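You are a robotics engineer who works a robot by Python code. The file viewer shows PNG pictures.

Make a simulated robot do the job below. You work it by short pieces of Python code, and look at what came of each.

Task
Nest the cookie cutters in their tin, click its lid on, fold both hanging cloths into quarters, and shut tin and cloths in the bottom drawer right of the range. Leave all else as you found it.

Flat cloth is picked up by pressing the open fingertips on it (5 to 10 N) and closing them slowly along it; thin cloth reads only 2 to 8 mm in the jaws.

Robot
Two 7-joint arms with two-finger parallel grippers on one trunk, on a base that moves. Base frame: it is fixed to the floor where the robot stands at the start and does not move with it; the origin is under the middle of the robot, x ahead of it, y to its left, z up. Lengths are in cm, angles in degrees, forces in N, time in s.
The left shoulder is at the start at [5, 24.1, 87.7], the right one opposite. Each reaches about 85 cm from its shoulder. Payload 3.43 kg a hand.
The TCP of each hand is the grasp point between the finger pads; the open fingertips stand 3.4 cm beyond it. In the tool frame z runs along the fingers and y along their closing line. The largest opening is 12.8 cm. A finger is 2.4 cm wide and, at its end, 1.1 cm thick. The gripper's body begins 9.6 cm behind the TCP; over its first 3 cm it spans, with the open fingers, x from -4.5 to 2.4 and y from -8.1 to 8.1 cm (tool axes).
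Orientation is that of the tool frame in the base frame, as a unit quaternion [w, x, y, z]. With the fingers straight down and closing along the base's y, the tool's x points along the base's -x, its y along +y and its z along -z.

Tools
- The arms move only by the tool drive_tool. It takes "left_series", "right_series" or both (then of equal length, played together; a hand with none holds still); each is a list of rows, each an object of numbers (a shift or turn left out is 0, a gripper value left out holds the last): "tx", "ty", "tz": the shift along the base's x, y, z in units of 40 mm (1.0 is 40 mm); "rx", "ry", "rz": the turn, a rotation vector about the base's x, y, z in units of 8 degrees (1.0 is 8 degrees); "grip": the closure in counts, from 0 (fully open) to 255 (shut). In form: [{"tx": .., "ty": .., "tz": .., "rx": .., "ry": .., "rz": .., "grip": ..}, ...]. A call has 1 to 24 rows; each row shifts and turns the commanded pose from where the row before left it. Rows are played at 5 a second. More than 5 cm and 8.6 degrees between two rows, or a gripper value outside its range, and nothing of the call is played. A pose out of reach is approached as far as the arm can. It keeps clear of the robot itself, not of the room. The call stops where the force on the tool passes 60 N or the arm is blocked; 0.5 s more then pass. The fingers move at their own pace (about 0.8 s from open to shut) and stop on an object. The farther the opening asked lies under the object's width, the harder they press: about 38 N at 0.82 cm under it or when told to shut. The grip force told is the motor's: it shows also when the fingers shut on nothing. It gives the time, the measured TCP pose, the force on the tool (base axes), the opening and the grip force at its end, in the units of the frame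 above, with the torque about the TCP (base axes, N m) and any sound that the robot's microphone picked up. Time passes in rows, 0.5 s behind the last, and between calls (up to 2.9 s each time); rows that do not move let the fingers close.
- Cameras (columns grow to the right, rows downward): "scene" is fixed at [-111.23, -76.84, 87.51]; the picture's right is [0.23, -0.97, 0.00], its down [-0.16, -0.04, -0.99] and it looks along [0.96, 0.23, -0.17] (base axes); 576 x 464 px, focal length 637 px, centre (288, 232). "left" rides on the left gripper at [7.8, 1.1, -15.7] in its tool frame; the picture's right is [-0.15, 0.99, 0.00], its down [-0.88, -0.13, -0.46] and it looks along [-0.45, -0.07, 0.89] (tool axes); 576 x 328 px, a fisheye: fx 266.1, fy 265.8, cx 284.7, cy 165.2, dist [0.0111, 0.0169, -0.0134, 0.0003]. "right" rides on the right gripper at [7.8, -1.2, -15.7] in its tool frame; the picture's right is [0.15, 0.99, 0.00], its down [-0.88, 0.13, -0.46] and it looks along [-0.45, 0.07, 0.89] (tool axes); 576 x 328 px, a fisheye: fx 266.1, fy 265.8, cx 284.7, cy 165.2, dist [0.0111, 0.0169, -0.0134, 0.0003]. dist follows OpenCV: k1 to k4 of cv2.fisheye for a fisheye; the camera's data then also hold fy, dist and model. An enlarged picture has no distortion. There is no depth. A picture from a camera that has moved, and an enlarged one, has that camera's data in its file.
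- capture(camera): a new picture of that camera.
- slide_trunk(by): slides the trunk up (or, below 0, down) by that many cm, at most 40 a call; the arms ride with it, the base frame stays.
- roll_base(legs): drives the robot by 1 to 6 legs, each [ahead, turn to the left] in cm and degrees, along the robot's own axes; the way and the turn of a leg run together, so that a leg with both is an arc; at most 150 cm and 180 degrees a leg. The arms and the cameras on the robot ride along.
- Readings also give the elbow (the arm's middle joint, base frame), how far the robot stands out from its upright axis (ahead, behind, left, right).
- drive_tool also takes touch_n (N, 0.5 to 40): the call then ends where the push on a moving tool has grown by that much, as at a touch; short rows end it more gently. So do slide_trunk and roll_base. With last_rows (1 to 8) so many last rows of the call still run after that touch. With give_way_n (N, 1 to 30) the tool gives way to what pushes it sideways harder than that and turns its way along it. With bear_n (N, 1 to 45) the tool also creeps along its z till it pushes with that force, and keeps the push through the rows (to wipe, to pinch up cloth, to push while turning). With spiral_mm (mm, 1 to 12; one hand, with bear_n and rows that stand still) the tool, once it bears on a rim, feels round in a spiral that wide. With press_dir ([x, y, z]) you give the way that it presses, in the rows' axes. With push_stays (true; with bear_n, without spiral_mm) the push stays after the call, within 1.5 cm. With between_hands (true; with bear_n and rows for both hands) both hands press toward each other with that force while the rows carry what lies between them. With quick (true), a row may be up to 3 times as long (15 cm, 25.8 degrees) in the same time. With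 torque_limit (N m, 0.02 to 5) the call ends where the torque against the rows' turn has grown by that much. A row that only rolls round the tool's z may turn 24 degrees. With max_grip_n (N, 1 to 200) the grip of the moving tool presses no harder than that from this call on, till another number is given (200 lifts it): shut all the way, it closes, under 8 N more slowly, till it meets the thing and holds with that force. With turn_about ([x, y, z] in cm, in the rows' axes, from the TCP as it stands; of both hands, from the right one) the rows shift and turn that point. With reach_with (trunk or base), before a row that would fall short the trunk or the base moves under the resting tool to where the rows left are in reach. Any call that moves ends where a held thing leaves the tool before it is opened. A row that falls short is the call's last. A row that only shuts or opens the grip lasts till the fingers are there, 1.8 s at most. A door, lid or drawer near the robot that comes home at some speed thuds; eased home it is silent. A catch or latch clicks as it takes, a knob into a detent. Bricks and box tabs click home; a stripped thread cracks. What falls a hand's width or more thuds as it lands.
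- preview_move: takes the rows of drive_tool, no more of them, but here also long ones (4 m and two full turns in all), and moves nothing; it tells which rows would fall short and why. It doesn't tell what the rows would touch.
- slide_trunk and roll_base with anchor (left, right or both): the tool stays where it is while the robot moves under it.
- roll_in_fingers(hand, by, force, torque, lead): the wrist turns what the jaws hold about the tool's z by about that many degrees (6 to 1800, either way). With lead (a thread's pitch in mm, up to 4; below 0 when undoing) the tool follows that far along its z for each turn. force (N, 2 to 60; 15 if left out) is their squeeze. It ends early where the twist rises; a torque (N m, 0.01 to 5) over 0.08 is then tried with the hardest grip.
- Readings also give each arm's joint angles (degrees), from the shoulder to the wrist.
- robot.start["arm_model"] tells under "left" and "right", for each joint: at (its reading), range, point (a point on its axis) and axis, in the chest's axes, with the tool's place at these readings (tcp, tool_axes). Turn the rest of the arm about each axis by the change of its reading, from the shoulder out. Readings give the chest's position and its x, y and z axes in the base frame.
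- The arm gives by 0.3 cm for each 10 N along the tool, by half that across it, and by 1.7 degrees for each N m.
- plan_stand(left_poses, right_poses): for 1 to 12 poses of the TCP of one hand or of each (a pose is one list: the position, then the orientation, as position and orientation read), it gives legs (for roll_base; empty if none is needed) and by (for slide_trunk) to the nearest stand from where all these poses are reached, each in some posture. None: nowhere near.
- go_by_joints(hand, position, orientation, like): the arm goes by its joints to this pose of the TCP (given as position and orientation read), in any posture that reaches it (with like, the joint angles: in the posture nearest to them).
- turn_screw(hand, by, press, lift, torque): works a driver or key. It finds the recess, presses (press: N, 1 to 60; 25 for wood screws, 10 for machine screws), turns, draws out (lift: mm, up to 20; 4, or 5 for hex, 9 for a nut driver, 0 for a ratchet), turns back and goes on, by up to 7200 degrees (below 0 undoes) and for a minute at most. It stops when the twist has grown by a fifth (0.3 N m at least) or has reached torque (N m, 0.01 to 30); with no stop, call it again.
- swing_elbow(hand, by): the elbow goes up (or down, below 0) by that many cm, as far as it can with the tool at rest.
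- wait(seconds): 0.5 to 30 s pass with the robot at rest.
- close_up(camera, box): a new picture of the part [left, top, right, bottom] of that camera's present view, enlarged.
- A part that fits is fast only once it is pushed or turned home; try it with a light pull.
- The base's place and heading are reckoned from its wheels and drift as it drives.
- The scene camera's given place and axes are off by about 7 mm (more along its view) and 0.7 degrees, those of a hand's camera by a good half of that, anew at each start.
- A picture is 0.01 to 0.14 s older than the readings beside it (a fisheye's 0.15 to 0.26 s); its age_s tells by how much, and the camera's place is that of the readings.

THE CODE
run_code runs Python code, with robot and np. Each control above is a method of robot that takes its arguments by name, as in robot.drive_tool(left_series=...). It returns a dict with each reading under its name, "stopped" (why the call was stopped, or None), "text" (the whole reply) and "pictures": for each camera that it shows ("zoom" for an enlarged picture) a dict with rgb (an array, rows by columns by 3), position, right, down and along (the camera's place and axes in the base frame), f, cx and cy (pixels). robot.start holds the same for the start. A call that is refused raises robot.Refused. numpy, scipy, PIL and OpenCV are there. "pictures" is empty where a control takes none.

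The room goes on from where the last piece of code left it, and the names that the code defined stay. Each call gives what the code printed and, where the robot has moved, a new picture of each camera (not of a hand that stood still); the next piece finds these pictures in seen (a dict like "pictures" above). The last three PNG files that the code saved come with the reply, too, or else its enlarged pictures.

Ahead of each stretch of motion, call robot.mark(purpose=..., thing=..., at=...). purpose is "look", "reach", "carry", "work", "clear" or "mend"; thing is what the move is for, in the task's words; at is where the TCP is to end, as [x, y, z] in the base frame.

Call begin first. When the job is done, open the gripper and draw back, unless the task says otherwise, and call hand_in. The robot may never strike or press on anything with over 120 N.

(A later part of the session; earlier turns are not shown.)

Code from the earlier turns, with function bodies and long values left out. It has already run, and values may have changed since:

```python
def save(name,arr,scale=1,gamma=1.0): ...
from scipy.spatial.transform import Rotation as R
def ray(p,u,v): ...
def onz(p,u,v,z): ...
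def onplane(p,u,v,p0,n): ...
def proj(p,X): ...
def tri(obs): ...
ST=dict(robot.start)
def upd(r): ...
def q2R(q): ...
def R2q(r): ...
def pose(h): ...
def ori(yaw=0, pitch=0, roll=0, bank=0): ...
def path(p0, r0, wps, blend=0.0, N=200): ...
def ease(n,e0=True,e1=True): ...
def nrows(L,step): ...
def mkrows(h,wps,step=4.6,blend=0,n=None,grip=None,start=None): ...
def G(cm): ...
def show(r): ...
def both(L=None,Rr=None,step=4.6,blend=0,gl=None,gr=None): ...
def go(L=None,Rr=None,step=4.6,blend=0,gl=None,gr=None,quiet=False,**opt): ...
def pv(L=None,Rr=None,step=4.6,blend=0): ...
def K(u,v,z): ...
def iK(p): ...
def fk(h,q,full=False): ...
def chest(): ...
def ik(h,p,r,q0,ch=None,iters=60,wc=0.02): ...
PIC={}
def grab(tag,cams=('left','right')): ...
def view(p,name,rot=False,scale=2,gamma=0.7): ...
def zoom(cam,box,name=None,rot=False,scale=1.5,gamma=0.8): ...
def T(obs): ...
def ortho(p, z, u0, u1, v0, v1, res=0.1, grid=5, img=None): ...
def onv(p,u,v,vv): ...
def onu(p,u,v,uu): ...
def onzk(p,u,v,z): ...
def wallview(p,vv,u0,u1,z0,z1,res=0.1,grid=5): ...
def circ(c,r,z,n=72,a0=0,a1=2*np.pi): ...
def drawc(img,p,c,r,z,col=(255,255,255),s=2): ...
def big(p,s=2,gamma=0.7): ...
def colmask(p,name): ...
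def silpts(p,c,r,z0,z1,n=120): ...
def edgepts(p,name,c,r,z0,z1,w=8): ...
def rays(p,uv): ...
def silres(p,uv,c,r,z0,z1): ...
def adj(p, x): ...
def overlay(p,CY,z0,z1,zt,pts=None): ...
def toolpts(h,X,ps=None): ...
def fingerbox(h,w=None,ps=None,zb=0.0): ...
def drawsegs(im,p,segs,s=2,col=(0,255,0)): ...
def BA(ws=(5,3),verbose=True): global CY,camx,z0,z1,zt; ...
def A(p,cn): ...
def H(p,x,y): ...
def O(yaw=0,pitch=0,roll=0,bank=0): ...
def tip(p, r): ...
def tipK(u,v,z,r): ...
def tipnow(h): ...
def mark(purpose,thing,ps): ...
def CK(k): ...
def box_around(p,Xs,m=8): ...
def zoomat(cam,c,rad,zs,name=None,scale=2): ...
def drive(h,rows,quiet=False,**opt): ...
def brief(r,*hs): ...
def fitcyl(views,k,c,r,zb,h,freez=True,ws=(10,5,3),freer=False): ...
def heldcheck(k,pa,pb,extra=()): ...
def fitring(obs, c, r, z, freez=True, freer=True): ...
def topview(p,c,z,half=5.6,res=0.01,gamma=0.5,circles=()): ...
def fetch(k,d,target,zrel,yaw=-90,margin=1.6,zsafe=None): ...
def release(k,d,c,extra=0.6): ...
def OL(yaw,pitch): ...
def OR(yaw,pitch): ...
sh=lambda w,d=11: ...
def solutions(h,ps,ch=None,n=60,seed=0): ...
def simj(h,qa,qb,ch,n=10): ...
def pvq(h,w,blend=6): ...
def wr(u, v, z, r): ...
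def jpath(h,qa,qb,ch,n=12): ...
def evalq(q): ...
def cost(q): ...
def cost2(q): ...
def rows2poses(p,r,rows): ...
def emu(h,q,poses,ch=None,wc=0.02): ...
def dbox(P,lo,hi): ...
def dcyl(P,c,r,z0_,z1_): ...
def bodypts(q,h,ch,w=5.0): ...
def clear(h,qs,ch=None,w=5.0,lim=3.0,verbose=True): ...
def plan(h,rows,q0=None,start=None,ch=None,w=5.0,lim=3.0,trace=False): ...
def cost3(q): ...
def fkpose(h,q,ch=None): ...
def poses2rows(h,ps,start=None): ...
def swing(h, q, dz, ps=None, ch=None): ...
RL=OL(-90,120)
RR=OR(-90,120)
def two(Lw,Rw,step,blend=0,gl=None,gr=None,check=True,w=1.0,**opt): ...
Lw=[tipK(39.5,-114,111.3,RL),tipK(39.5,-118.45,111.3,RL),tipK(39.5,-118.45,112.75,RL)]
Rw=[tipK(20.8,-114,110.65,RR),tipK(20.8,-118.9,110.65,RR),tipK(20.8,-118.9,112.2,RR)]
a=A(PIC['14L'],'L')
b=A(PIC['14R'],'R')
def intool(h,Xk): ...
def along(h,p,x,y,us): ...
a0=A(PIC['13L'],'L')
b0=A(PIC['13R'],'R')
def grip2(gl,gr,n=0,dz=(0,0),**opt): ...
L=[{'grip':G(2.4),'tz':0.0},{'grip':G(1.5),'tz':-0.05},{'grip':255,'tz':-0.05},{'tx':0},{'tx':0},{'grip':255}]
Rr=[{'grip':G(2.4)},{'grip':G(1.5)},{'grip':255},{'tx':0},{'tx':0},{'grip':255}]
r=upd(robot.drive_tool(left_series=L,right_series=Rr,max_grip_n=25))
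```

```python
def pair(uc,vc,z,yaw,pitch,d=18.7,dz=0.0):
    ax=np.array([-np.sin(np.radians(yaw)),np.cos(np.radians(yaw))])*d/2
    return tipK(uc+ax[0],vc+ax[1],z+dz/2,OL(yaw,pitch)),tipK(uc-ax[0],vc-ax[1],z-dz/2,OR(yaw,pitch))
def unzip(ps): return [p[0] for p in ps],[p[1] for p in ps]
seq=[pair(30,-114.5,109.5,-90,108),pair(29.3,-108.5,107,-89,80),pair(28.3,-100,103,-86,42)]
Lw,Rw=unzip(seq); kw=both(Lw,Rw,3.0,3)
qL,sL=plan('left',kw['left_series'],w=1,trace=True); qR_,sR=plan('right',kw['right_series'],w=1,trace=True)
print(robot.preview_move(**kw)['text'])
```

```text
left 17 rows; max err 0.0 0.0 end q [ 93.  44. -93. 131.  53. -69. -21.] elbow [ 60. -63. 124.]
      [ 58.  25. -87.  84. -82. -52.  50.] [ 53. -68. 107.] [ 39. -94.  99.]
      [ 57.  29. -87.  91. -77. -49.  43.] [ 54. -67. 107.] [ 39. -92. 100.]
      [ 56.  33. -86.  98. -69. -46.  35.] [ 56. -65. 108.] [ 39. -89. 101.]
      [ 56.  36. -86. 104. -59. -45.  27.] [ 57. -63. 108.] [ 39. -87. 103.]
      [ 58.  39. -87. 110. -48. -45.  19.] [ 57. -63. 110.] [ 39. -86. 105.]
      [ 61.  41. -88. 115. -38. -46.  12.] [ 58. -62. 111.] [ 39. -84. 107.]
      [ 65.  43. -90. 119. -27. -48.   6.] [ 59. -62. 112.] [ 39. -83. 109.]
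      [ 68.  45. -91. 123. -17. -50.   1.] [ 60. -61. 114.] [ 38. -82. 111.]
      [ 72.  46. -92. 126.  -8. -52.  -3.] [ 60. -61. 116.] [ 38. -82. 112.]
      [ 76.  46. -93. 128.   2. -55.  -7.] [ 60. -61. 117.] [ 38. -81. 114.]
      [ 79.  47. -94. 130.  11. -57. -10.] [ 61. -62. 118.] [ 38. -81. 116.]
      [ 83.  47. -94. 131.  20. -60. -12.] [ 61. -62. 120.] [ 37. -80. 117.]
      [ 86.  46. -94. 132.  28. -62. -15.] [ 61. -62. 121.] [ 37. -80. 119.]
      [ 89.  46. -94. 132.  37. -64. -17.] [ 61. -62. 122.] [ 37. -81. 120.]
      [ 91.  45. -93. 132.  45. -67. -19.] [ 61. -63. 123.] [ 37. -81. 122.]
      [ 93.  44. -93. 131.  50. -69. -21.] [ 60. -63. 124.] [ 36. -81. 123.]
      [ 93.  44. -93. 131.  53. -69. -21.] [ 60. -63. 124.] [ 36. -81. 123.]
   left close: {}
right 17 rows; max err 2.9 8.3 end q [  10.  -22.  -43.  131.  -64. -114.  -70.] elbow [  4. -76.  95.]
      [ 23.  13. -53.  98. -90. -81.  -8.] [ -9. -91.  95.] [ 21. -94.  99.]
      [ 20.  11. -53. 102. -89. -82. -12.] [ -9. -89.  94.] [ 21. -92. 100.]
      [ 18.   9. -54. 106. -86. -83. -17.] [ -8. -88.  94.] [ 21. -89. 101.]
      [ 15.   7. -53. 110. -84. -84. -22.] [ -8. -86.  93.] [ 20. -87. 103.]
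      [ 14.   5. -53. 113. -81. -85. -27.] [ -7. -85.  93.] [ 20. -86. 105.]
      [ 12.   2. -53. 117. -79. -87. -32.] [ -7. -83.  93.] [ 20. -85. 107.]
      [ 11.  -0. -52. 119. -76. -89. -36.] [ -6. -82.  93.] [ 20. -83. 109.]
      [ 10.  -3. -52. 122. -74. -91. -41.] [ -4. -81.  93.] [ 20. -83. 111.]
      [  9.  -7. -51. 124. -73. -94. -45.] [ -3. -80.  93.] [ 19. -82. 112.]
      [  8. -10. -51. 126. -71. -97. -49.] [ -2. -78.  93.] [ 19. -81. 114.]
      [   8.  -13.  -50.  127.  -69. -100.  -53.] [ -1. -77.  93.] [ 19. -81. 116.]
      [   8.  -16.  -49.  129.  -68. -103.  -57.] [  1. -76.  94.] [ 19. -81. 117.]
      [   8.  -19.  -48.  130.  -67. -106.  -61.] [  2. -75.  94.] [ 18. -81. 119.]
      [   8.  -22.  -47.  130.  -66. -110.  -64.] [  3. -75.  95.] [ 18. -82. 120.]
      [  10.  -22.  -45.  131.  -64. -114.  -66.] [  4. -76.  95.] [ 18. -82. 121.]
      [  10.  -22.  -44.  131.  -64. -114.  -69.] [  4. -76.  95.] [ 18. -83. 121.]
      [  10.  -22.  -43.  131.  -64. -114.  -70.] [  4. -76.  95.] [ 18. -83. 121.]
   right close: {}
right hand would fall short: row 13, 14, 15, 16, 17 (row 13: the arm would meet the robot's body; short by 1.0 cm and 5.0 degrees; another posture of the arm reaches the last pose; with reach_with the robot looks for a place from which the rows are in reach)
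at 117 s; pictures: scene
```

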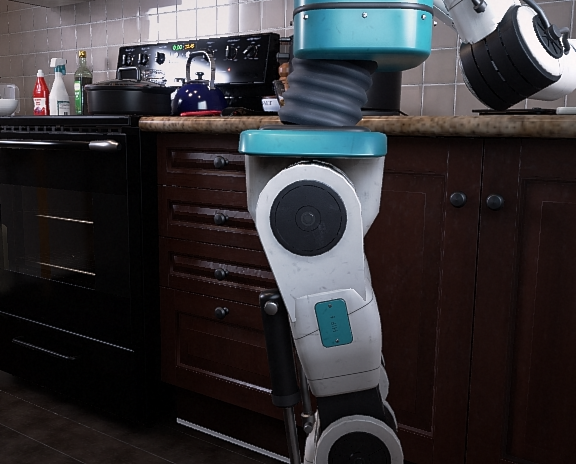

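```python
def tryseq(seq,step=3.0,blend=3,trace=False):
    Lw,Rw=unzip(seq); kw=both(Lw,Rw,step,blend)
    if len(kw['left_series'])>24: kw=both(Lw,Rw,step*len(kw['left_series'])/23,blend)
    for h in('left','right'): plan(h,kw[h+'_series'],w=1,trace=trace,lim=2)
    print('  ->',robot.preview_move(**kw)['text'][:260]); return kw
CARRY=pair(27.5,-94,124,-45,22)
for s in ([pair(29.5,-114.5,109,-87,105),pair(27,-108.5,105,-76,70),pair(24,-102,101,-62,35)],
          [pair(29.5,-114.5,108,-87,105),pair(27,-109,102,-78,70),pair(24,-104,98,-66,40)],
          [pair(29.5,-114.5,109,-87,105),pair(27,-108.5,105,-76,70),pair(24,-102,101,-62,35),CARRY]):
    tryseq(s); print()
```

```text
left 19 rows; max err 0.1 0.2 end q [  69.   16.  -71.  125.   42. -114.   -4.] elbow [ 51. -74. 112.]
   left close: {}
right 19 rows; max err 3.7 8.9 end q [  17.  -22.  -13.  140.  -35. -114. -103.] elbow [  5. -80.  96.]
   right close: {}
  -> right hand would fall short: row 16, 17, 18 (row 16: the arm would meet the robot's body; short by 0.3 cm and 3.0 degrees; another posture of the arm reaches the last pose; with reach_with the robot looks for a place from which the rows are in reach)

left 18 rows; max err 0.0 0.0 end q [  65.   19.  -76.  124.   31. -105.   -9.] elbow [ 52. -72. 110.]
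   left close: {}
right 18 rows; max err 0.7 1.6 end q [  13.   -3.  -22.  140.  -17. -114.  -74.] elbow [ -4. -83.  93.]
   right close: {}
  -> every row is in reach

left 23 rows; max err 0.8 2.0 end q [ 123.   24.  -71.  110.  109. -114.   15.] elbow [ 53. -68. 139.]
   left close: {}
right 23 rows; max err 34.7 69.1 end q [  97.  -22.   10.  100. -125. -114. -171.] elbow [ 13. -96. 128.]
   right close: {}
  -> right hand would fall short: row 14, 15, 16, 17, 18, 19, 20, 21, 22, 23 (row 14: the arm would meet the robot's body; short by 0.7 cm and 6.0 degrees; another posture of the arm reaches the last pose; with reach_with the robot looks for a place from which the
at 117 s; pictures: scene
```

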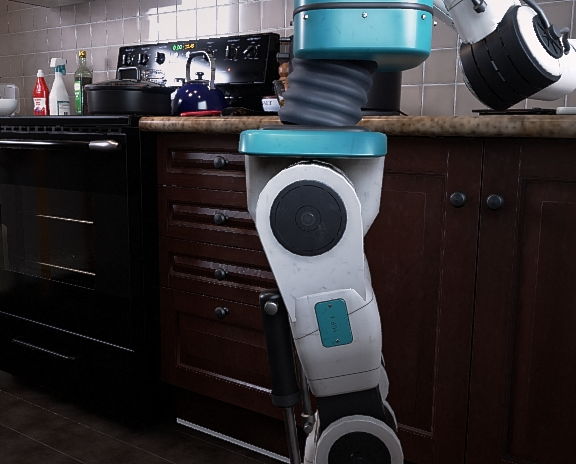

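```python
def rows_from(seq,starts,step=3.0,blend=3):
    Lw,Rw=unzip(seq); n=max(len(mkrows('left',Lw,step,blend,start=starts[0])),len(mkrows('right',Rw,step,blend,start=starts[1])))
    return mkrows('left',Lw,step,blend,n,start=starts[0]),mkrows('right',Rw,step,blend,n,start=starts[1])
s1=[pair(29.7,-115,108.5,-88,108),pair(28,-110.5,103.5,-81,85),pair(26,-105.5,99,-72,62)]
kw=tryseq(s1)
qL,sL=plan('left',kw['left_series'],w=1); qRr,sR=plan('right',kw['right_series'],w=1)
for dz in(10,16,22):
    q=swing('right',qRr,dz,sR); print('swing',dz,q.round(0))
    for CARRY in (pair(28,-94,124,-45,25),):
        a,b=rows_from([pair(27,-100,111,-58,42),CARRY],(sL,sR),4.0)
        plan('left',a,qL,sL,w=1); plan('right',b,q,sR,w=1)
```

```text
left 14 rows; max err 0.0 0.0 end q [ 56.  28. -84. 130.  -1. -90. -12.] elbow [ 54. -67. 107.]
   left close: {}
right 14 rows; max err 0.0 0.0 end q [  3.  10. -41. 140. -38. -92. -51.] elbow [-13. -82.  92.]
   right close: {}
  -> every row is in reach
left 14 rows; max err 0.0 0.0 end q [ 56.  28. -84. 130.  -1. -90. -12.] elbow [ 54. -67. 107.]
   left close: {}
right 14 rows; max err 0.0 0.0 end q [  3.  10. -41. 140. -38. -92. -51.] elbow [-13. -82.  92.]
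   right close: {}
swing 10 [  39.   33.  -72.  140.  -16. -112.  -13.]
left 10 rows; max err 2.5 6.0 end q [ 124.   25.  -71.  112.  108. -114.   16.] elbow [ 53. -68. 139.]
   left close: {}
right 10 rows; max err 3.8 8.7 end q [ 108.   27.  -58.  109.   96. -113.  -21.] elbow [  -8. -106.  133.]
   right close: {}
swing 16 [  56.   35.  -88.  140.   -5. -114.    3.]
left 10 rows; max err 2.5 6.0 end q [ 124.   25.  -71.  112.  108. -114.   16.] elbow [ 53. -68. 139.]
   left close: {}
right 10 rows; max err 1.1 1.9 end q [ 108.   27.  -58.  109.   96. -113.  -21.] elbow [  -8. -106.  133.]
   right close: {}
swing 22 [  62.   35.  -94.  140.   -1. -114.    9.]
left 10 rows; max err 2.5 6.0 end q [ 124.   25.  -71.  112.  108. -114.   16.] elbow [ 53. -68. 139.]
   left close: {}
right 10 rows; max err 0.5 1.0 end q [ 108.   27.  -58.  109.   96. -113.  -21.] elbow [  -8. -106.  133.]
   right close: {}
at 117 s; pictures: scene
```

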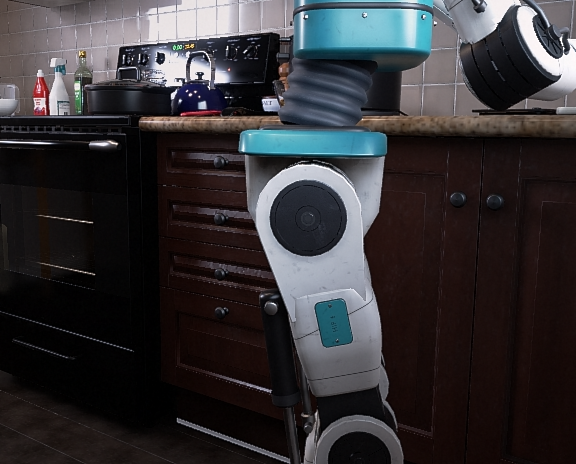

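```python
s1=[pair(29.7,-116.5,107,-88,105),pair(28.3,-113.5,101.5,-83,82),pair(27,-110.5,97,-77,62)]
kw=tryseq(s1,2.6)
qL,sL=plan('left',kw['left_series'],w=1); qRr,sR=plan('right',kw['right_series'],w=1)
CARRY=pair(30.7,-100.3,123.5,-55,48)
for dz in(0,10):
    q=swing('right',qRr,dz,sR) if dz else qRr; print('swing',dz,q.round(0))
    a,b=rows_from([pair(28,-105,107,-66,52),CARRY],(sL,sR),4.0)
    qL2,_=plan('left',a,qL,sL,w=1); qR2,_=plan('right',b,q,sR,w=1)
    if dz==0: print(robot.preview_move(right_series=poses2rows('right',(rows2poses(*pose('right'),kw['right_series']+b))[1::2]))['text'][:200])
def basech(u,v,head,z=None):
    c,C=chest(); return (K(u,v,c[2] if z is None else z),R.from_euler('z',head-20.6,degrees=True).as_matrix())
def basenow():
    c,C=chest(); k=iK(c); return k[0],k[1],np.degrees(np.arctan2(C[1,0],C[0,0]))+20.6
def baseplan(legs,qs=None,start=None,w=1,lim=3):
    u,v,h=start or basenow(); qs=qs or {x:ST[x+'_joint angles'] for x in('left','right')}; best={}
    for L,A_ in legs:
        for i in range(12):
            hm=np.radians(h+A_/24); u+=L/12*np.cos(hm); v+=L/12*np.sin(hm); h+=A_/12
            for x in qs:
                for k,val in clear(x,[qs[x]],basech(u,v,h),w,lim,False).items():
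                    if val[0]<best.get((x,)+k,(1e9,))[0]: best[(x,)+k]=(val[0],round(h))
    print('base ->',round(u,1),round(v,1),round(h,1),'close:',best); return u,v,h
bF=baseplan([[-12,50]],{'left':qL2,'right':qR2})
chF=basech(*bF); st=[fkpose('left',qL2,chF),fkpose('right',qR2,chF)]; print([iK(s[0]+s[1].apply([0,0,3.4])) for s in st])
a,b=rows_from([pair(44,-70,121,0,45),pair(59.5,-70,105.5,0,45),pair(46,-70,93,0,45)],st,3.5)
plan('left',a,qL2,st[0],chF,w=1); plan('right',b,qR2,st[1],chF,w=1)
```

```text
left 15 rows; max err 0.0 0.0 end q [ 63.  29. -88. 118.   4. -74. -10.] elbow [ 55. -68. 110.]
   left close: {}
right 15 rows; max err 0.0 0.0 end q [  7.   9. -38. 130. -38. -90. -46.] elbow [-11. -83.  92.]
   right close: {}
  -> every row is in reach
left 15 rows; max err 0.0 0.0 end q [ 63.  29. -88. 118.   4. -74. -10.] elbow [ 55. -68. 110.]
   left close: {}
right 15 rows; max err 0.0 0.0 end q [  7.   9. -38. 130. -38. -90. -46.] elbow [-11. -83.  92.]
   right close: {}
swing 0 [  7.   9. -38. 130. -38. -90. -46.]
left 10 rows; max err 0.6 1.5 end q [ 112.   26.  -69.  124.   75. -114.    4.] elbow [ 55. -70. 134.]
   left close: {}
right 10 rows; max err 19.1 42.4 end q [  66.  -22.  -13.  127.  -60. -114. -123.] elbow [ 13. -94. 113.]
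   right close: {('fingers', 'rail'): (1.8, 7)}
every row is in reach
swing 10 [  40.   32.  -70.  130.  -15. -107.  -10.]
left 10 rows; max err 0.6 1.5 end q [ 112.   26.  -69.  124.   75. -114.    4.] elbow [ 55. -70. 134.]
   left close: {}
right 10 rows; max err 3.3 8.0 end q [ 101.   29.  -58.  125.   69. -112.  -11.] elbow [  -9. -107.  129.]
   right close: {}
base -> -1.8 -53.8 -10.0 close: {}
[array([ 44.28, -52.5 , 123.5 ]), array([ 42.65, -71.13, 123.5 ])]
left 16 rows; max err 0.0 0.0 end q [  89.    7. -109.  113.   42.  -96.   31.] elbow [ 38. -34. 121.]
   left close: {('fingers', 'counter'): (0.7, 15)}
right 16 rows; max err 0.0 0.0 end q [ 59.  55. -79. 129.  26. -71. -20.] elbow [  12. -105.  113.]
   right close: {('fingers', 'counter'): (0.7, 15)}
at 117 s; pictures: scene
```

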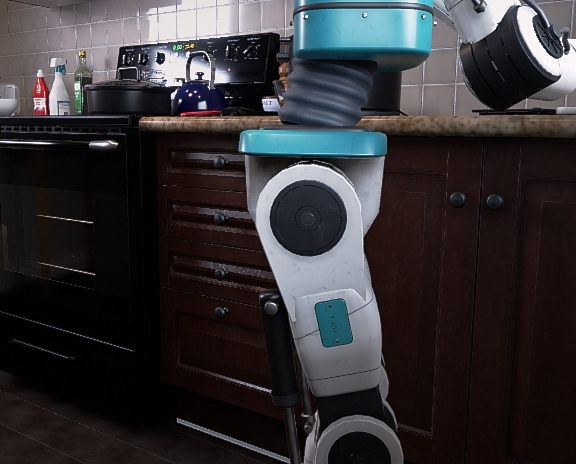

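```python
mark('carry','green cloth',s1[-1][0])
Lw,Rw=unzip([pair(29.7,-116,106,-88,102)])
two(Lw,Rw,2.0,check=False)
PIC['16L']=zoom('left',[205,60,405,220],'a.png',False,1.5,0.55)
PIC['16R']=zoom('right',[170,50,370,210],'b.png',False,1.5,0.55)
```

```text
t 118.6 stopped: None {}
  left tip [  39.02 -115.62  105.97] F [0.2, -2.1, -1.2] T [-0.19, -0.03, -0.04] open 1.04 gf 24.1 elb [ 55. -65. 107.] j [56, 32, -87, 98, -60, -46, 28]
  right tip [  20.32 -116.35  106.04] F [-2.9, -3.7, 0.9] T [-0.2, 0.05, 0.47] open 0.22 gf 22.8 elb [-10. -88.  94.] j [16, 11, -52, 107, -80, -82, -16]
   {'stops so far': 1}
at 119 s; pictures: scene, right, left, a.png, b.png
```

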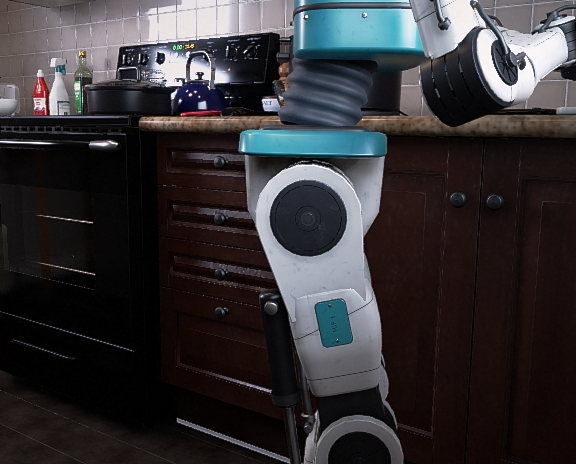

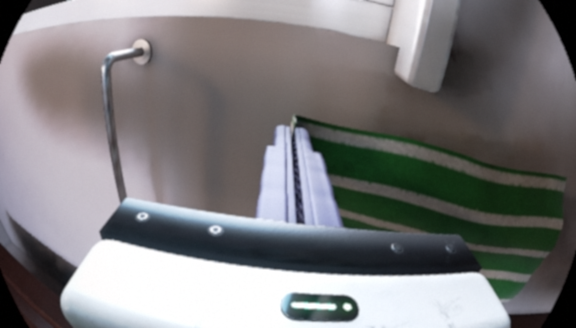

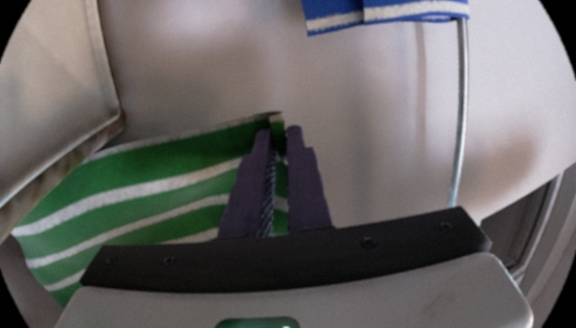

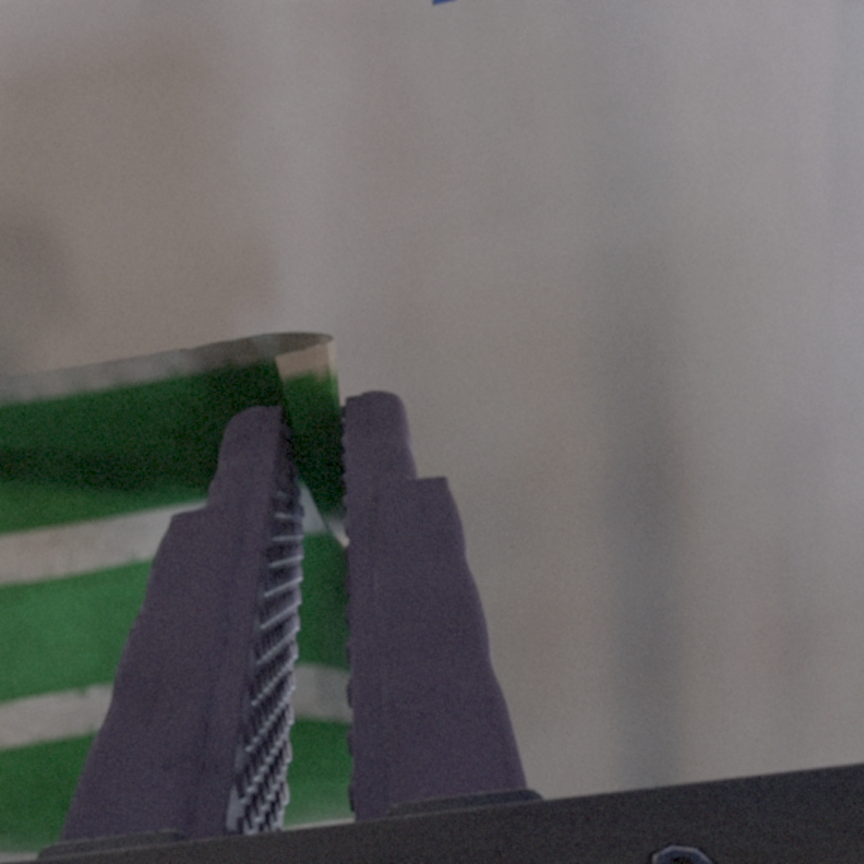

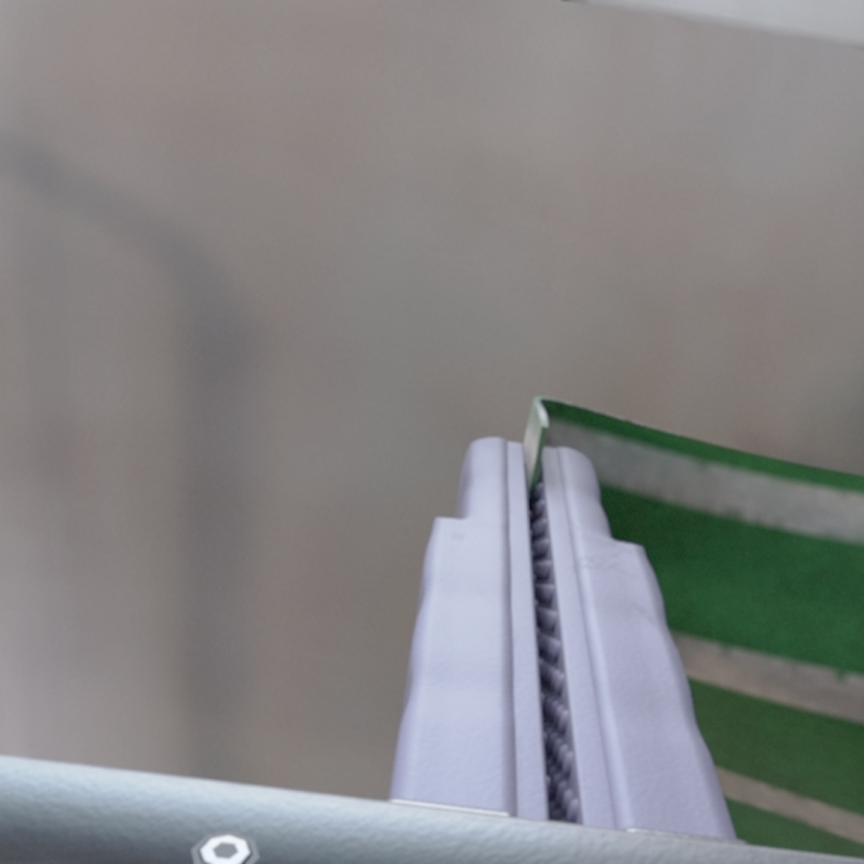

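```python
CARRY=pair(30.5,-100.3,124,-57,50)
s2=[pair(27.5,-109,108,-76,72),CARRY]
kw=tryseq(s2,3.2,4)
for hv in (3,):
    s3=[pair(27.5,-110,106,-74,80),pair(28,-106,113,-64,66),CARRY]; kw3=tryseq(s3,3.2,4)
```

```text
left 14 rows; max err 0.7 1.8 end q [ 110.   26.  -67.  126.   72. -114.    2.] elbow [ 55. -70. 133.]
   left close: {}
right 14 rows; max err 17.8 40.4 end q [  65.  -22.  -15.  129.  -60. -114. -120.] elbow [ 13. -94. 112.]
   right close: {}
  -> right hand would fall short: row 10, 11, 12, 13, 14 (row 10: the arm would meet the robot's body; short by 0.9 cm and 1.0 degrees; another posture of the arm reaches the last pose; with reach_with the robot looks for a place from which the rows are in reach)
left 14 rows; max err 2.4 5.9 end q [ 110.   26.  -67.  126.   72. -114.    2.] elbow [ 55. -70. 133.]
   left close: {}
right 14 rows; max err 17.7 40.4 end q [  65.  -22.  -15.  129.  -60. -114. -120.] elbow [ 13. -94. 112.]
   right close: {}
  -> right hand would fall short: row 10, 11, 12, 13, 14 (row 10: the arm would meet the robot's body; short by 0.4 cm and 1.0 degrees; another posture of the arm reaches the last pose; with reach_with the robot looks for a place from which the rows are in reach)
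at 123 s; pictures: scene
```

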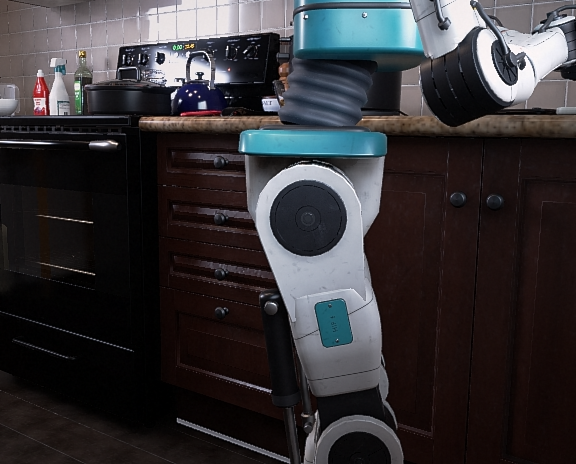

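```python
for dz in(6,10,13):
    q=swing('right',ST['right_joint angles'],dz); print('swing',dz,q.round(0)); plan('right',kw['right_series'],q,w=1,trace=(dz==10))
```

```text
swing 6 [  37.   21.  -76.  107.  -62. -104.   -8.]
right 14 rows; max err 17.7 40.4 end q [  65.  -22.  -15.  129.  -60. -114. -120.] elbow [ 13. -94. 112.]
   right close: {('fingers', 'rail'): (2.8, 11)}
swing 10 [  49.   23.  -89.  107.  -52. -113.   -2.]
right 14 rows; max err 17.4 39.8 end q [  64.  -22.  -15.  129.  -59. -114. -119.] elbow [ 13. -94. 112.]
      [  48.   23.  -87.  110.  -51. -113.   -4.] [  -9. -101.  103.] [ 19. -89. 102.]
      [  47.   24.  -85.  115.  -48. -112.   -7.] [ -10. -101.  103.] [ 18. -89. 104.]
      [  46.   26.  -82.  121.  -45. -112.  -11.] [ -10. -101.  103.] [ 17. -88. 106.]
      [  46.   26.  -78.  126.  -40. -113.  -14.] [ -11. -101.  103.] [ 16. -87. 109.]
      [  45.   26.  -75.  131.  -35. -114.  -18.] [ -11. -101.  103.] [ 14. -87. 111.]
      [  44.   26.  -70.  135.  -30. -114.  -22.] [ -11. -100.  102.] [ 13. -86. 114.]
      [  42.   23.  -63.  138.  -25. -114.  -29.] [ -10. -100.  102.] [ 12. -86. 117.]
      [  42.   18.  -55.  140.  -21. -114.  -38.] [ -7. -99. 101.] [ 12. -86. 121.]
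      [  43.    9.  -46.  141.  -19. -114.  -50.] [ -3. -98. 101.] [ 11. -86. 125.]
      [  44.   -3.  -38.  141.  -22. -114.  -66.] [  3. -95. 102.] [ 11. -86. 129.]
      [  47.  -18.  -30.  139.  -32. -114.  -84.] [ 10. -91. 104.] [ 10. -86. 134.]
      [  52.  -22.  -22.  134.  -44. -114. -102.] [ 12. -91. 107.] [ 11. -88. 136.]
      [  60.  -22.  -17.  131.  -52. -114. -112.] [ 13. -93. 110.] [ 10. -88. 140.]
      [  64.  -22.  -15.  129.  -59. -114. -119.] [ 13. -94. 112.] [ 10. -89. 142.]
   right close: {}
swing 13 [  52.   23.  -93.  107.  -49. -114.    0.]
right 14 rows; max err 17.3 39.6 end q [  64.  -22.  -16.  129.  -58. -114. -118.] elbow [ 13. -94. 112.]
   right close: {}
at 123 s; pictures: none, as the robot has not moved
```

```python
ok=[]
for car in [pair(31,-99.5,124,-45,50),pair(29,-100.5,124,-50,50),pair(32,-99,124,-38,52)]:
  for mid in [(27,-108,102,-70,55),(26,-106,102,-58,55),(25,-106,104,-50,60),(26,-108,100,-65,40),(25,-106,102,-50,40),(27,-106,106,-45,55)]:
    Lw,Rw=unzip([pair(*mid),car]); kw=both(Lw,Rw,3.6,4)
    tx=robot.preview_move(**kw)['text']
    o=emu('right',ST['right_joint angles'],rows2poses(*pose('right'),kw['right_series']),None,0.003)
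    print(iK(car[1][0]).round(0),mid,len(kw['left_series']),tx[:110],'| emu',round(max(x[1] for x in o),1),o[-1][0].round(0))
```

```text
[  23. -104.  126.] (27, -108, 102, -70, 55) 17 every row is in reach | emu 18.1 [  67.  -22.   -7.  130.  -43. -114. -122.]
[  23. -104.  126.] (26, -106, 102, -58, 55) 18 every row is in reach | emu 6.7 [  88.   27.  -45.  126.   61. -114.  -28.]
[  23. -104.  126.] (25, -106, 104, -50, 60) 17 right hand would fall short: row 10, 11 (row 10: joint 4 at its end (1 is at the shoulder); short by 1.4 cm an | emu 2.1 [  88.   27.  -45.  126.   61. -114.  -28.]
[  23. -104.  126.] (26, -108, 100, -65, 40) 20 every row is in reach | emu 19.1 [  68.  -22.   -7.  130.  -47. -114. -125.]
[  23. -104.  126.] (25, -106, 102, -50, 40) 20 every row is in reach | emu 3.1 [  88.   27.  -45.  126.   62. -113.  -27.]
[  23. -104.  126.] (27, -106, 106, -45, 55) 18 every row is in reach | emu 2.0 [  88.   27.  -44.  126.   61. -114.  -28.]
[  20. -105.  126.] (27, -108, 102, -70, 55) 17 every row is in reach | emu 19.9 [  69.  -22.   -8.  132.  -58. -114. -130.]
[  20. -105.  126.] (26, -106, 102, -58, 55) 17 every row is in reach | emu 9.9 [  92.   31.  -48.  129.   65. -114.  -21.]
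[  20. -105.  126.] (25, -106, 104, -50, 60) 17 right hand would fall short: row 10, 11, 12, 13 (row 10: joint 4 at its end (1 is at the shoulder); short by 1 | emu 2.6 [  92.   31.  -48.  129.   65. -114.  -21.]
[  20. -105.  126.] (26, -108, 100, -65, 40) 20 every row is in reach | emu 20.8 [  69.  -22.   -8.  132.  -61. -114. -132.]
[  20. -105.  126.] (25, -106, 102, -50, 40) 20 every row is in reach | emu 3.5 [  93.   32.  -49.  129.   66. -114.  -21.]
[  20. -105.  126.] (27, -106, 106, -45, 55) 18 every row is in reach | emu 2.4 [  92.   31.  -48.  129.   65. -114.  -21.]
[  24. -105.  126.] (27, -108, 102, -70, 55) 17 every row is in reach | emu 13.0 [  64.  -22.   -5.  129.  -18. -114. -108.]
[  24. -105.  126.] (26, -106, 102, -58, 55) 18 every row is in reach | emu 4.0 [  79.   22.  -36.  125.   55. -114.  -40.]
[  24. -105.  126.] (25, -106, 104, -50, 60) 17 right hand would fall short: row 10, 11 (row 10: joint 4 at its end (1 is at the shoulder); short by 1.5 cm an | emu 1.2 [  79.   22.  -36.  125.   55. -114.  -40.]
[  24. -105.  126.] (26, -108, 100, -65, 40) 20 every row is in reach | emu 13.8 [  64.  -22.   -5.  129.  -21. -114. -111.]
[  24. -105.  126.] (25, -106, 102, -50, 40) 20 every row is in reach | emu 2.5 [  79.   23.  -37.  125.   56. -113.  -40.]
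[  24. -105.  126.] (27, -106, 106, -45, 55) 18 every row is in reach | emu 1.2 [  79.   22.  -36.  125.   55. -114.  -40.]
at 124 s; pictures: scene
```

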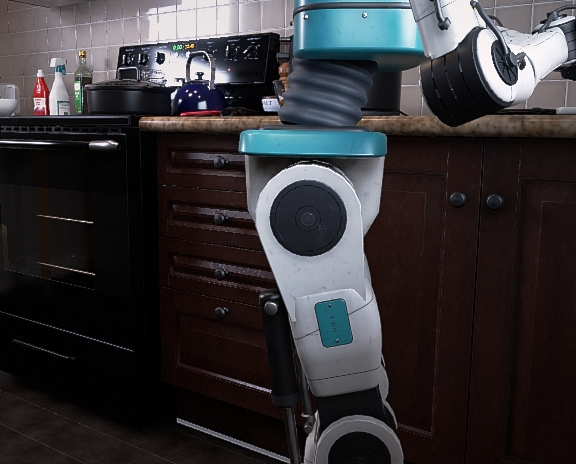

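```python
def pairnow():
    a,b=tipnow('left'),tipnow('right'); c=(a+b)/2; d=a-b
    zl=iK(pose('left')[1].apply([0,0,1])); pitch=np.degrees(np.arccos(-zl[2]))
    return np.array([c[0],c[1],c[2],np.degrees(np.arctan2(-d[0],d[1])),pitch,np.hypot(d[0],d[1]),d[2]])
def pairrows(pts,step=3.5,blend=3,fn=None,x0=None,n=None):
    fn=fn or pair
    X=[pairnow() if x0 is None else np.array(x0,float)]
    for p in pts: X.append(np.concatenate([p,X[-1][len(p):]]))
    X=np.array(X); Ps=[fn(*x) for x in X]
    Ls=[max(max(np.linalg.norm(b[k][0]-a[k][0]),np.degrees((b[k][1]*a[k][1].inv()).magnitude())*5/8.6) for k in(0,1)) for a,b in zip(Ps[:-1],Ps[1:])]
    cum=np.concatenate([[0],np.cumsum(np.maximum(Ls,1e-6))])
    at=lambda s:np.array([np.interp(s,cum,X[:,j]) for j in range(X.shape[1])])
    def sm(s):
        b=min(blend,s,cum[-1]-s); return np.mean([at(s+k*b) for k in np.linspace(-1,1,9)],0)
    n=n or nrows(cum[-1],step); ps=[fn(*sm(s)) for s in ease(n)[1:]*cum[-1]]
    return dict(left_series=poses2rows('left',[p[0] for p in ps]),right_series=poses2rows('right',[p[1] for p in ps]))
def run2(kw,w=1,lim=1.5,dry=False,**opt):
    for h in('left','right'): plan(h,kw[h+'_series'],w=w,lim=lim)
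    tx=robot.preview_move(**kw)['text']; print('  ->',tx[:250])
    if dry or 'every row' not in tx: return None
    r=upd(robot.drive_tool(**kw,**opt)); brief(r); return r
print(pairnow())
mark('carry','green cloth',pair(44,-70,121,0,45)[0])
kw=pairrows([(27,-106,106,-45,55,18.7,0),(31,-99.5,124,-45,50)],3.6,4)
r=run2(kw)
```

```text
[  29.67 -115.99  106.    -87.77  101.69   18.72   -0.07]
left 18 rows; max err 16.4 41.8 end q [  60.  -22.  -28.  122.  -80. -114. -111.] elbow [ 33. -81. 110.]
   left close: {}
right 18 rows; max err 1.6 3.9 end q [  88.   27.  -45.  126.   61. -114.  -28.] elbow [  -8. -108.  123.]
   right close: {}
  -> every row is in reach
t 128.3 stopped: None {}
  left tip [ 37.57 -92.95 124.  ] F [0.6, -2.2, -0.9] T [0.23, -0.02, 0.14] open 0.86 gf 23.0 elb [ 49. -64. 145.] j [140, 22, -94, 123, 91, -98, 20]
  right tip [  24.36 -106.08  124.03] F [-1.0, -1.3, 0.5] T [0.14, -0.14, 0.12] open 0.22 gf 23.1 elb [  -7. -108.  123.] j [87, 26, -44, 126, 60, -115, -28]
   {'stops so far': 1}
at 128 s; pictures: scene, right, left
```

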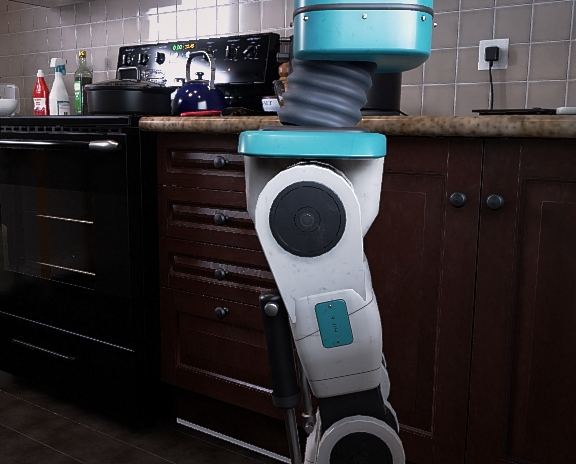

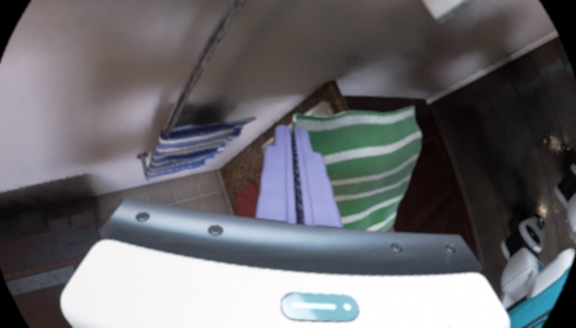

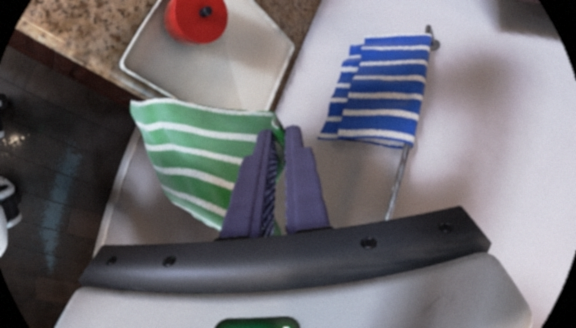

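```python
PIC['17L']=zoom('left',[225,85,345,195],'a.png',False,1.5,0.55)
PIC['17La']=zoom('left',[110,80,310,250],'b.png',False,2,0.6)
PIC['17Ra']=zoom('right',[270,85,440,245],'c.png',False,2,0.6)
baseplan([[-12,45]])
```

```text
base -> -1.6 -53.4 -15.0 close: {}
at 129 s; pictures: a.png, b.png, c.png
```

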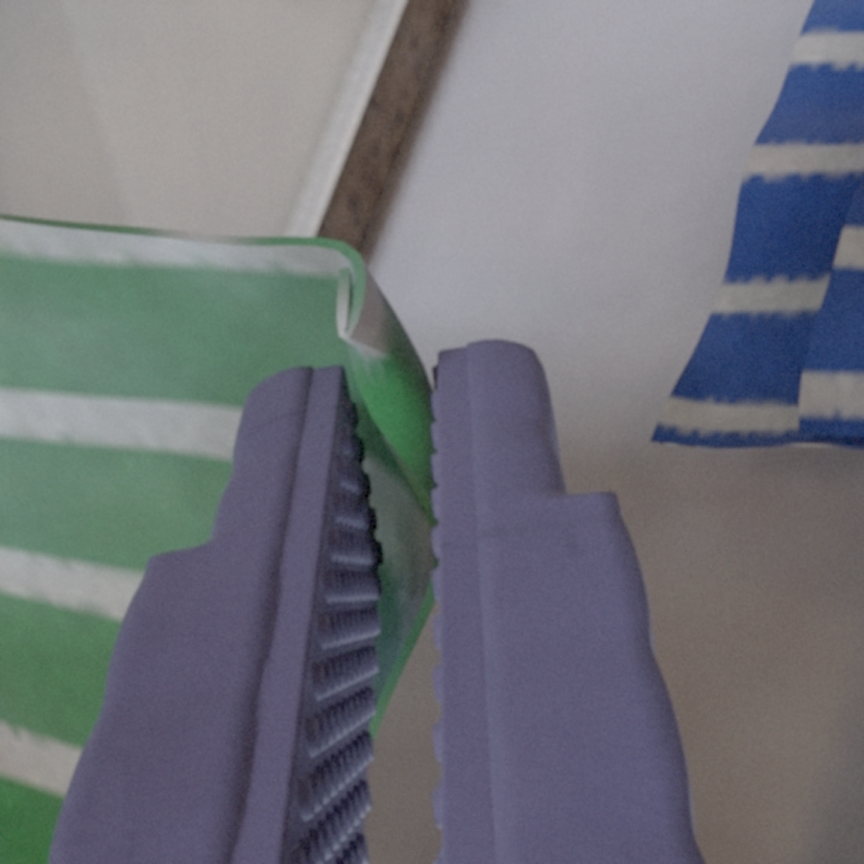

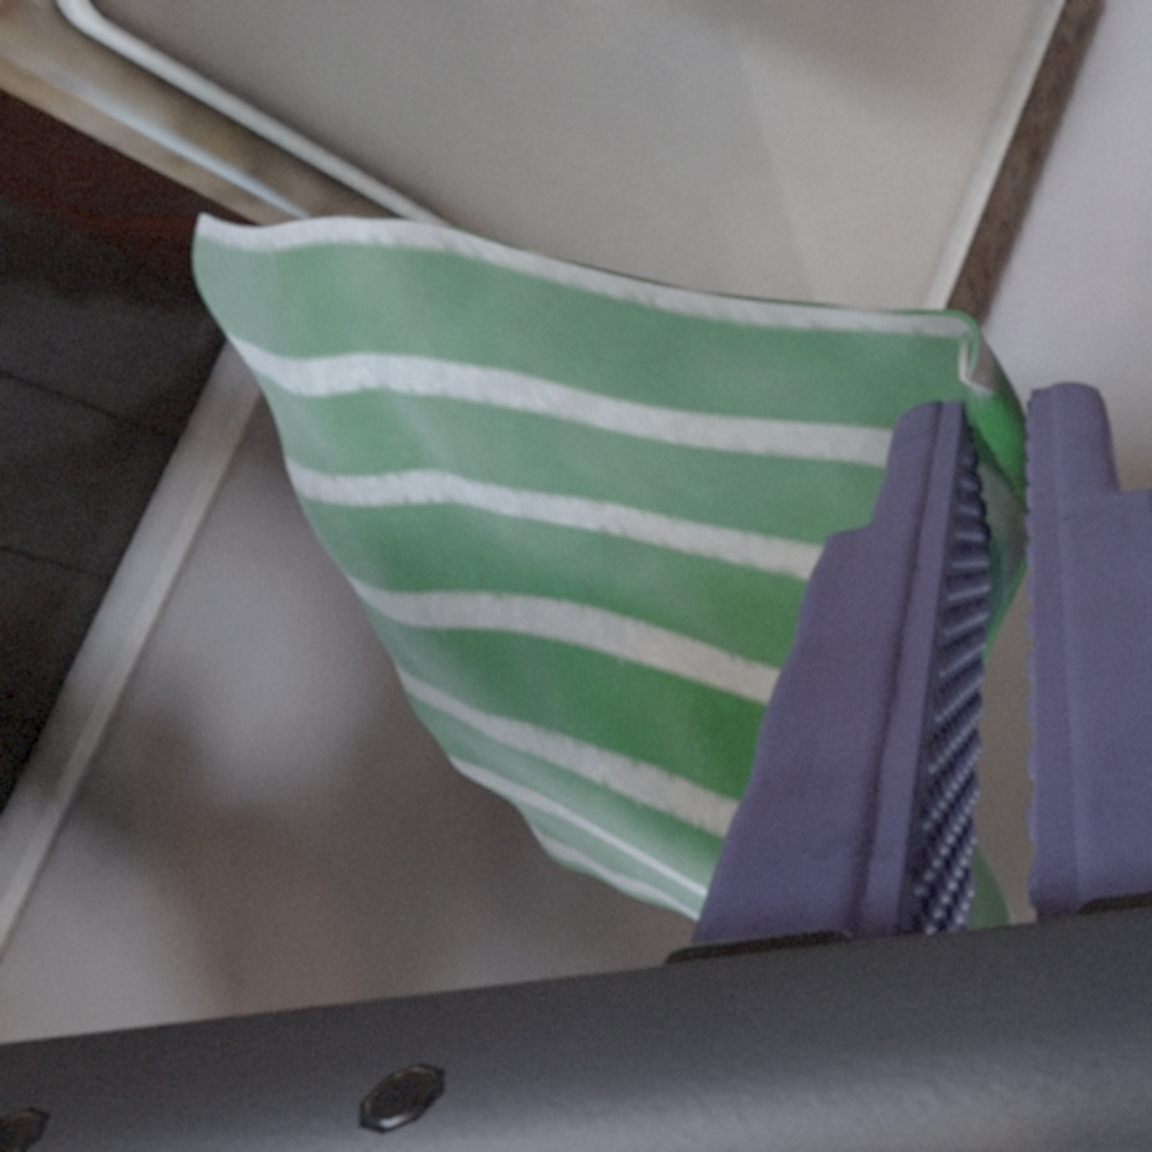

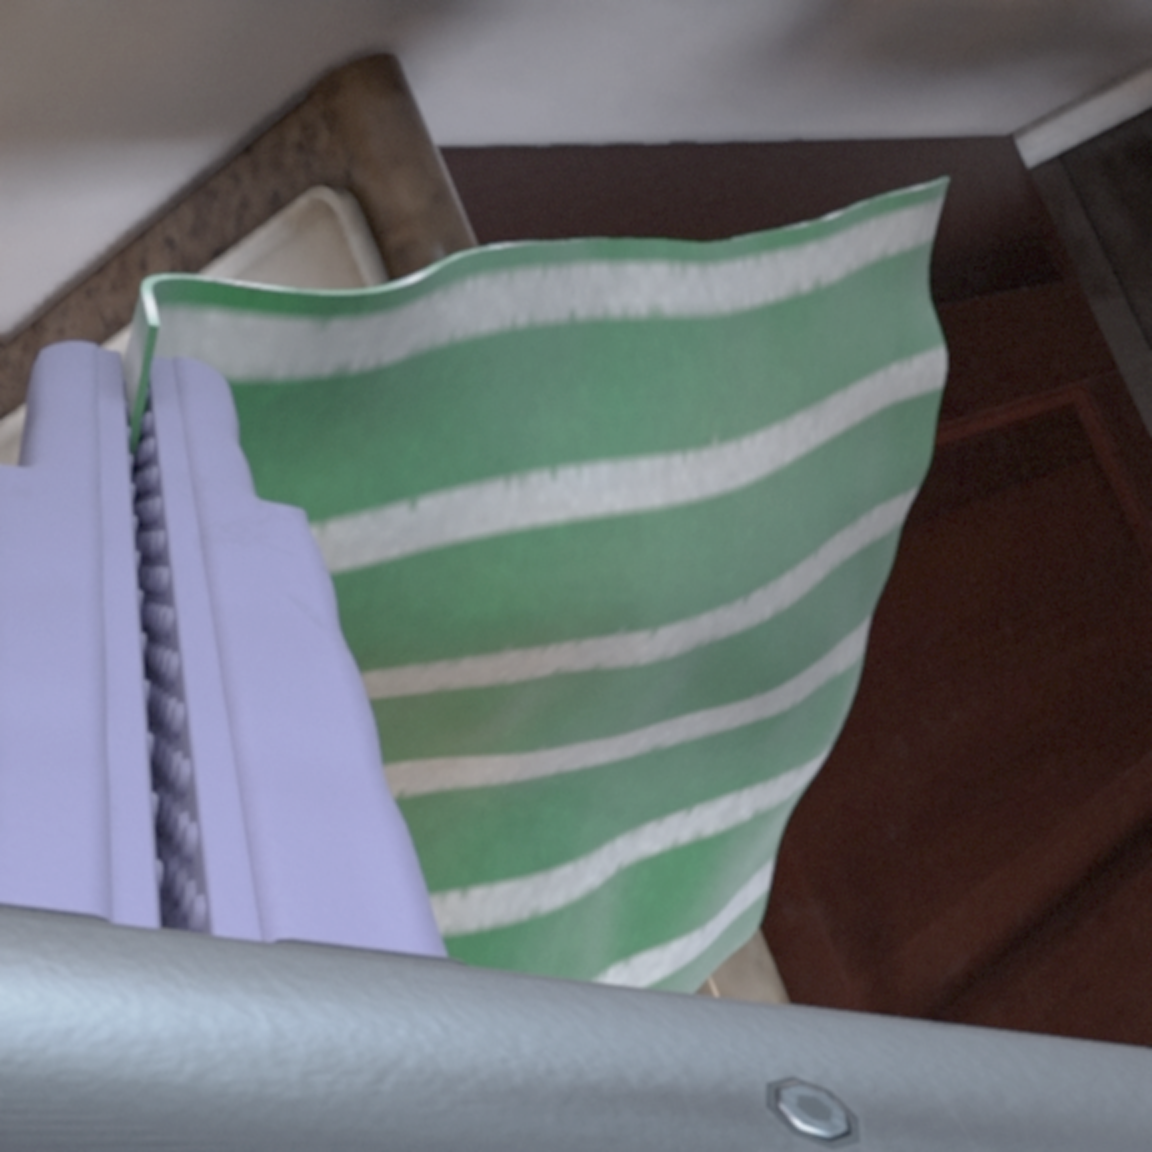

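```python
a=A(PIC['17La'],'L');b=A(PIC['17Ra'],'R')
print('hem S4',T([H(a,372,597),H(b,860,645)]),'S3',T([H(a,408,683),H(b,907,510)]),'S5',T([H(a,298,485),H(b,818,768)]))
mark('carry','green cloth',pair(44,-70,121,0,45)[0])
r=upd(robot.roll_base(legs=[[-12,45]])); brief(r); print(basenow(),pairnow())
```

```text
hem S4 (array([ 31.26, -98.55,  94.95]), [0.02, 0.02]) S3 (array([  28.9 , -101.48,   94.  ]), [0.13, 0.13]) S5 (array([ 33.96, -95.39,  94.53]), [0.17, 0.17])
t 132.2 stopped: None {}
  left tip [ 42.63 -55.1  124.02] F [2.2, -1.9, -0.7] T [0.25, 0.09, 0.38] open 0.79 gf 25.7 elb [ 31. -27. 145.] j [140, 22, -93, 123, 91, -98, 20]
  right tip [ 42.7  -73.75 124.03] F [0.7, -0.7, 0.4] T [0.21, 0.1, -0.1] open 0.22 gf 22.5 elb [ 22. -97. 122.] j [87, 26, -43, 126, 61, -115, -29]
   {'stops so far': 1}
(np.float64(-1.4032825970992135), np.float64(-53.45144336641134), np.float64(-14.789141652194338)) [ 42.66 -64.42 124.02   0.19  50.23  18.64  -0.01]
at 132 s; pictures: scene, right, left
```

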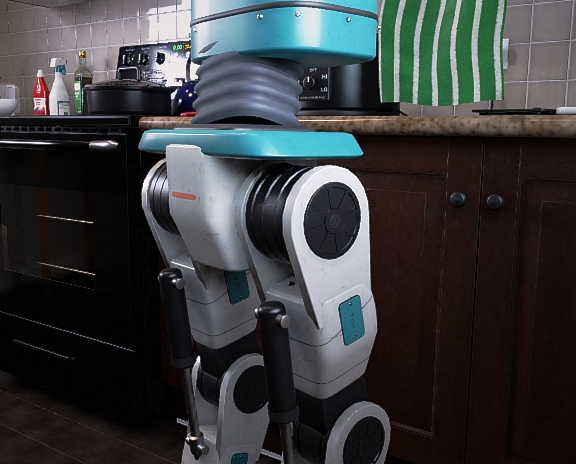

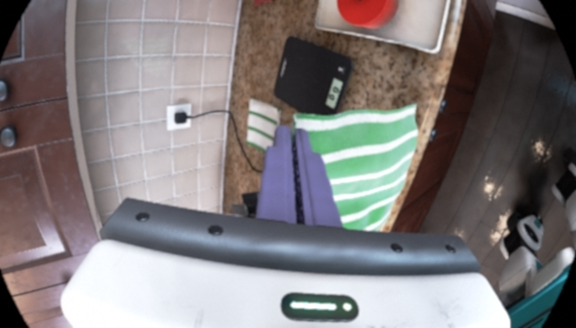

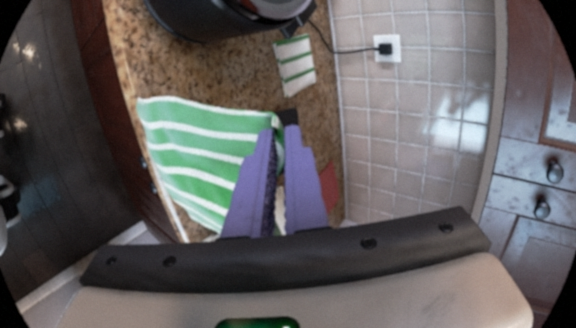

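```python
grab('18')
PIC['18Rz']=zoom('right',[260,0,480,150]); PIC['18Lz']=zoom('left',[90,0,330,150])
a=ortho(A(PIC['18Rz'],'R'),91.2,35,90,-105,-45,0.07,5); b=ortho(A(PIC['18Lz'],'L'),91.2,35,90,-80,-20,0.07,5)
save('a.png',a);save('b.png',b)
```

```text
at 133 s; pictures: a.png, b.png
```

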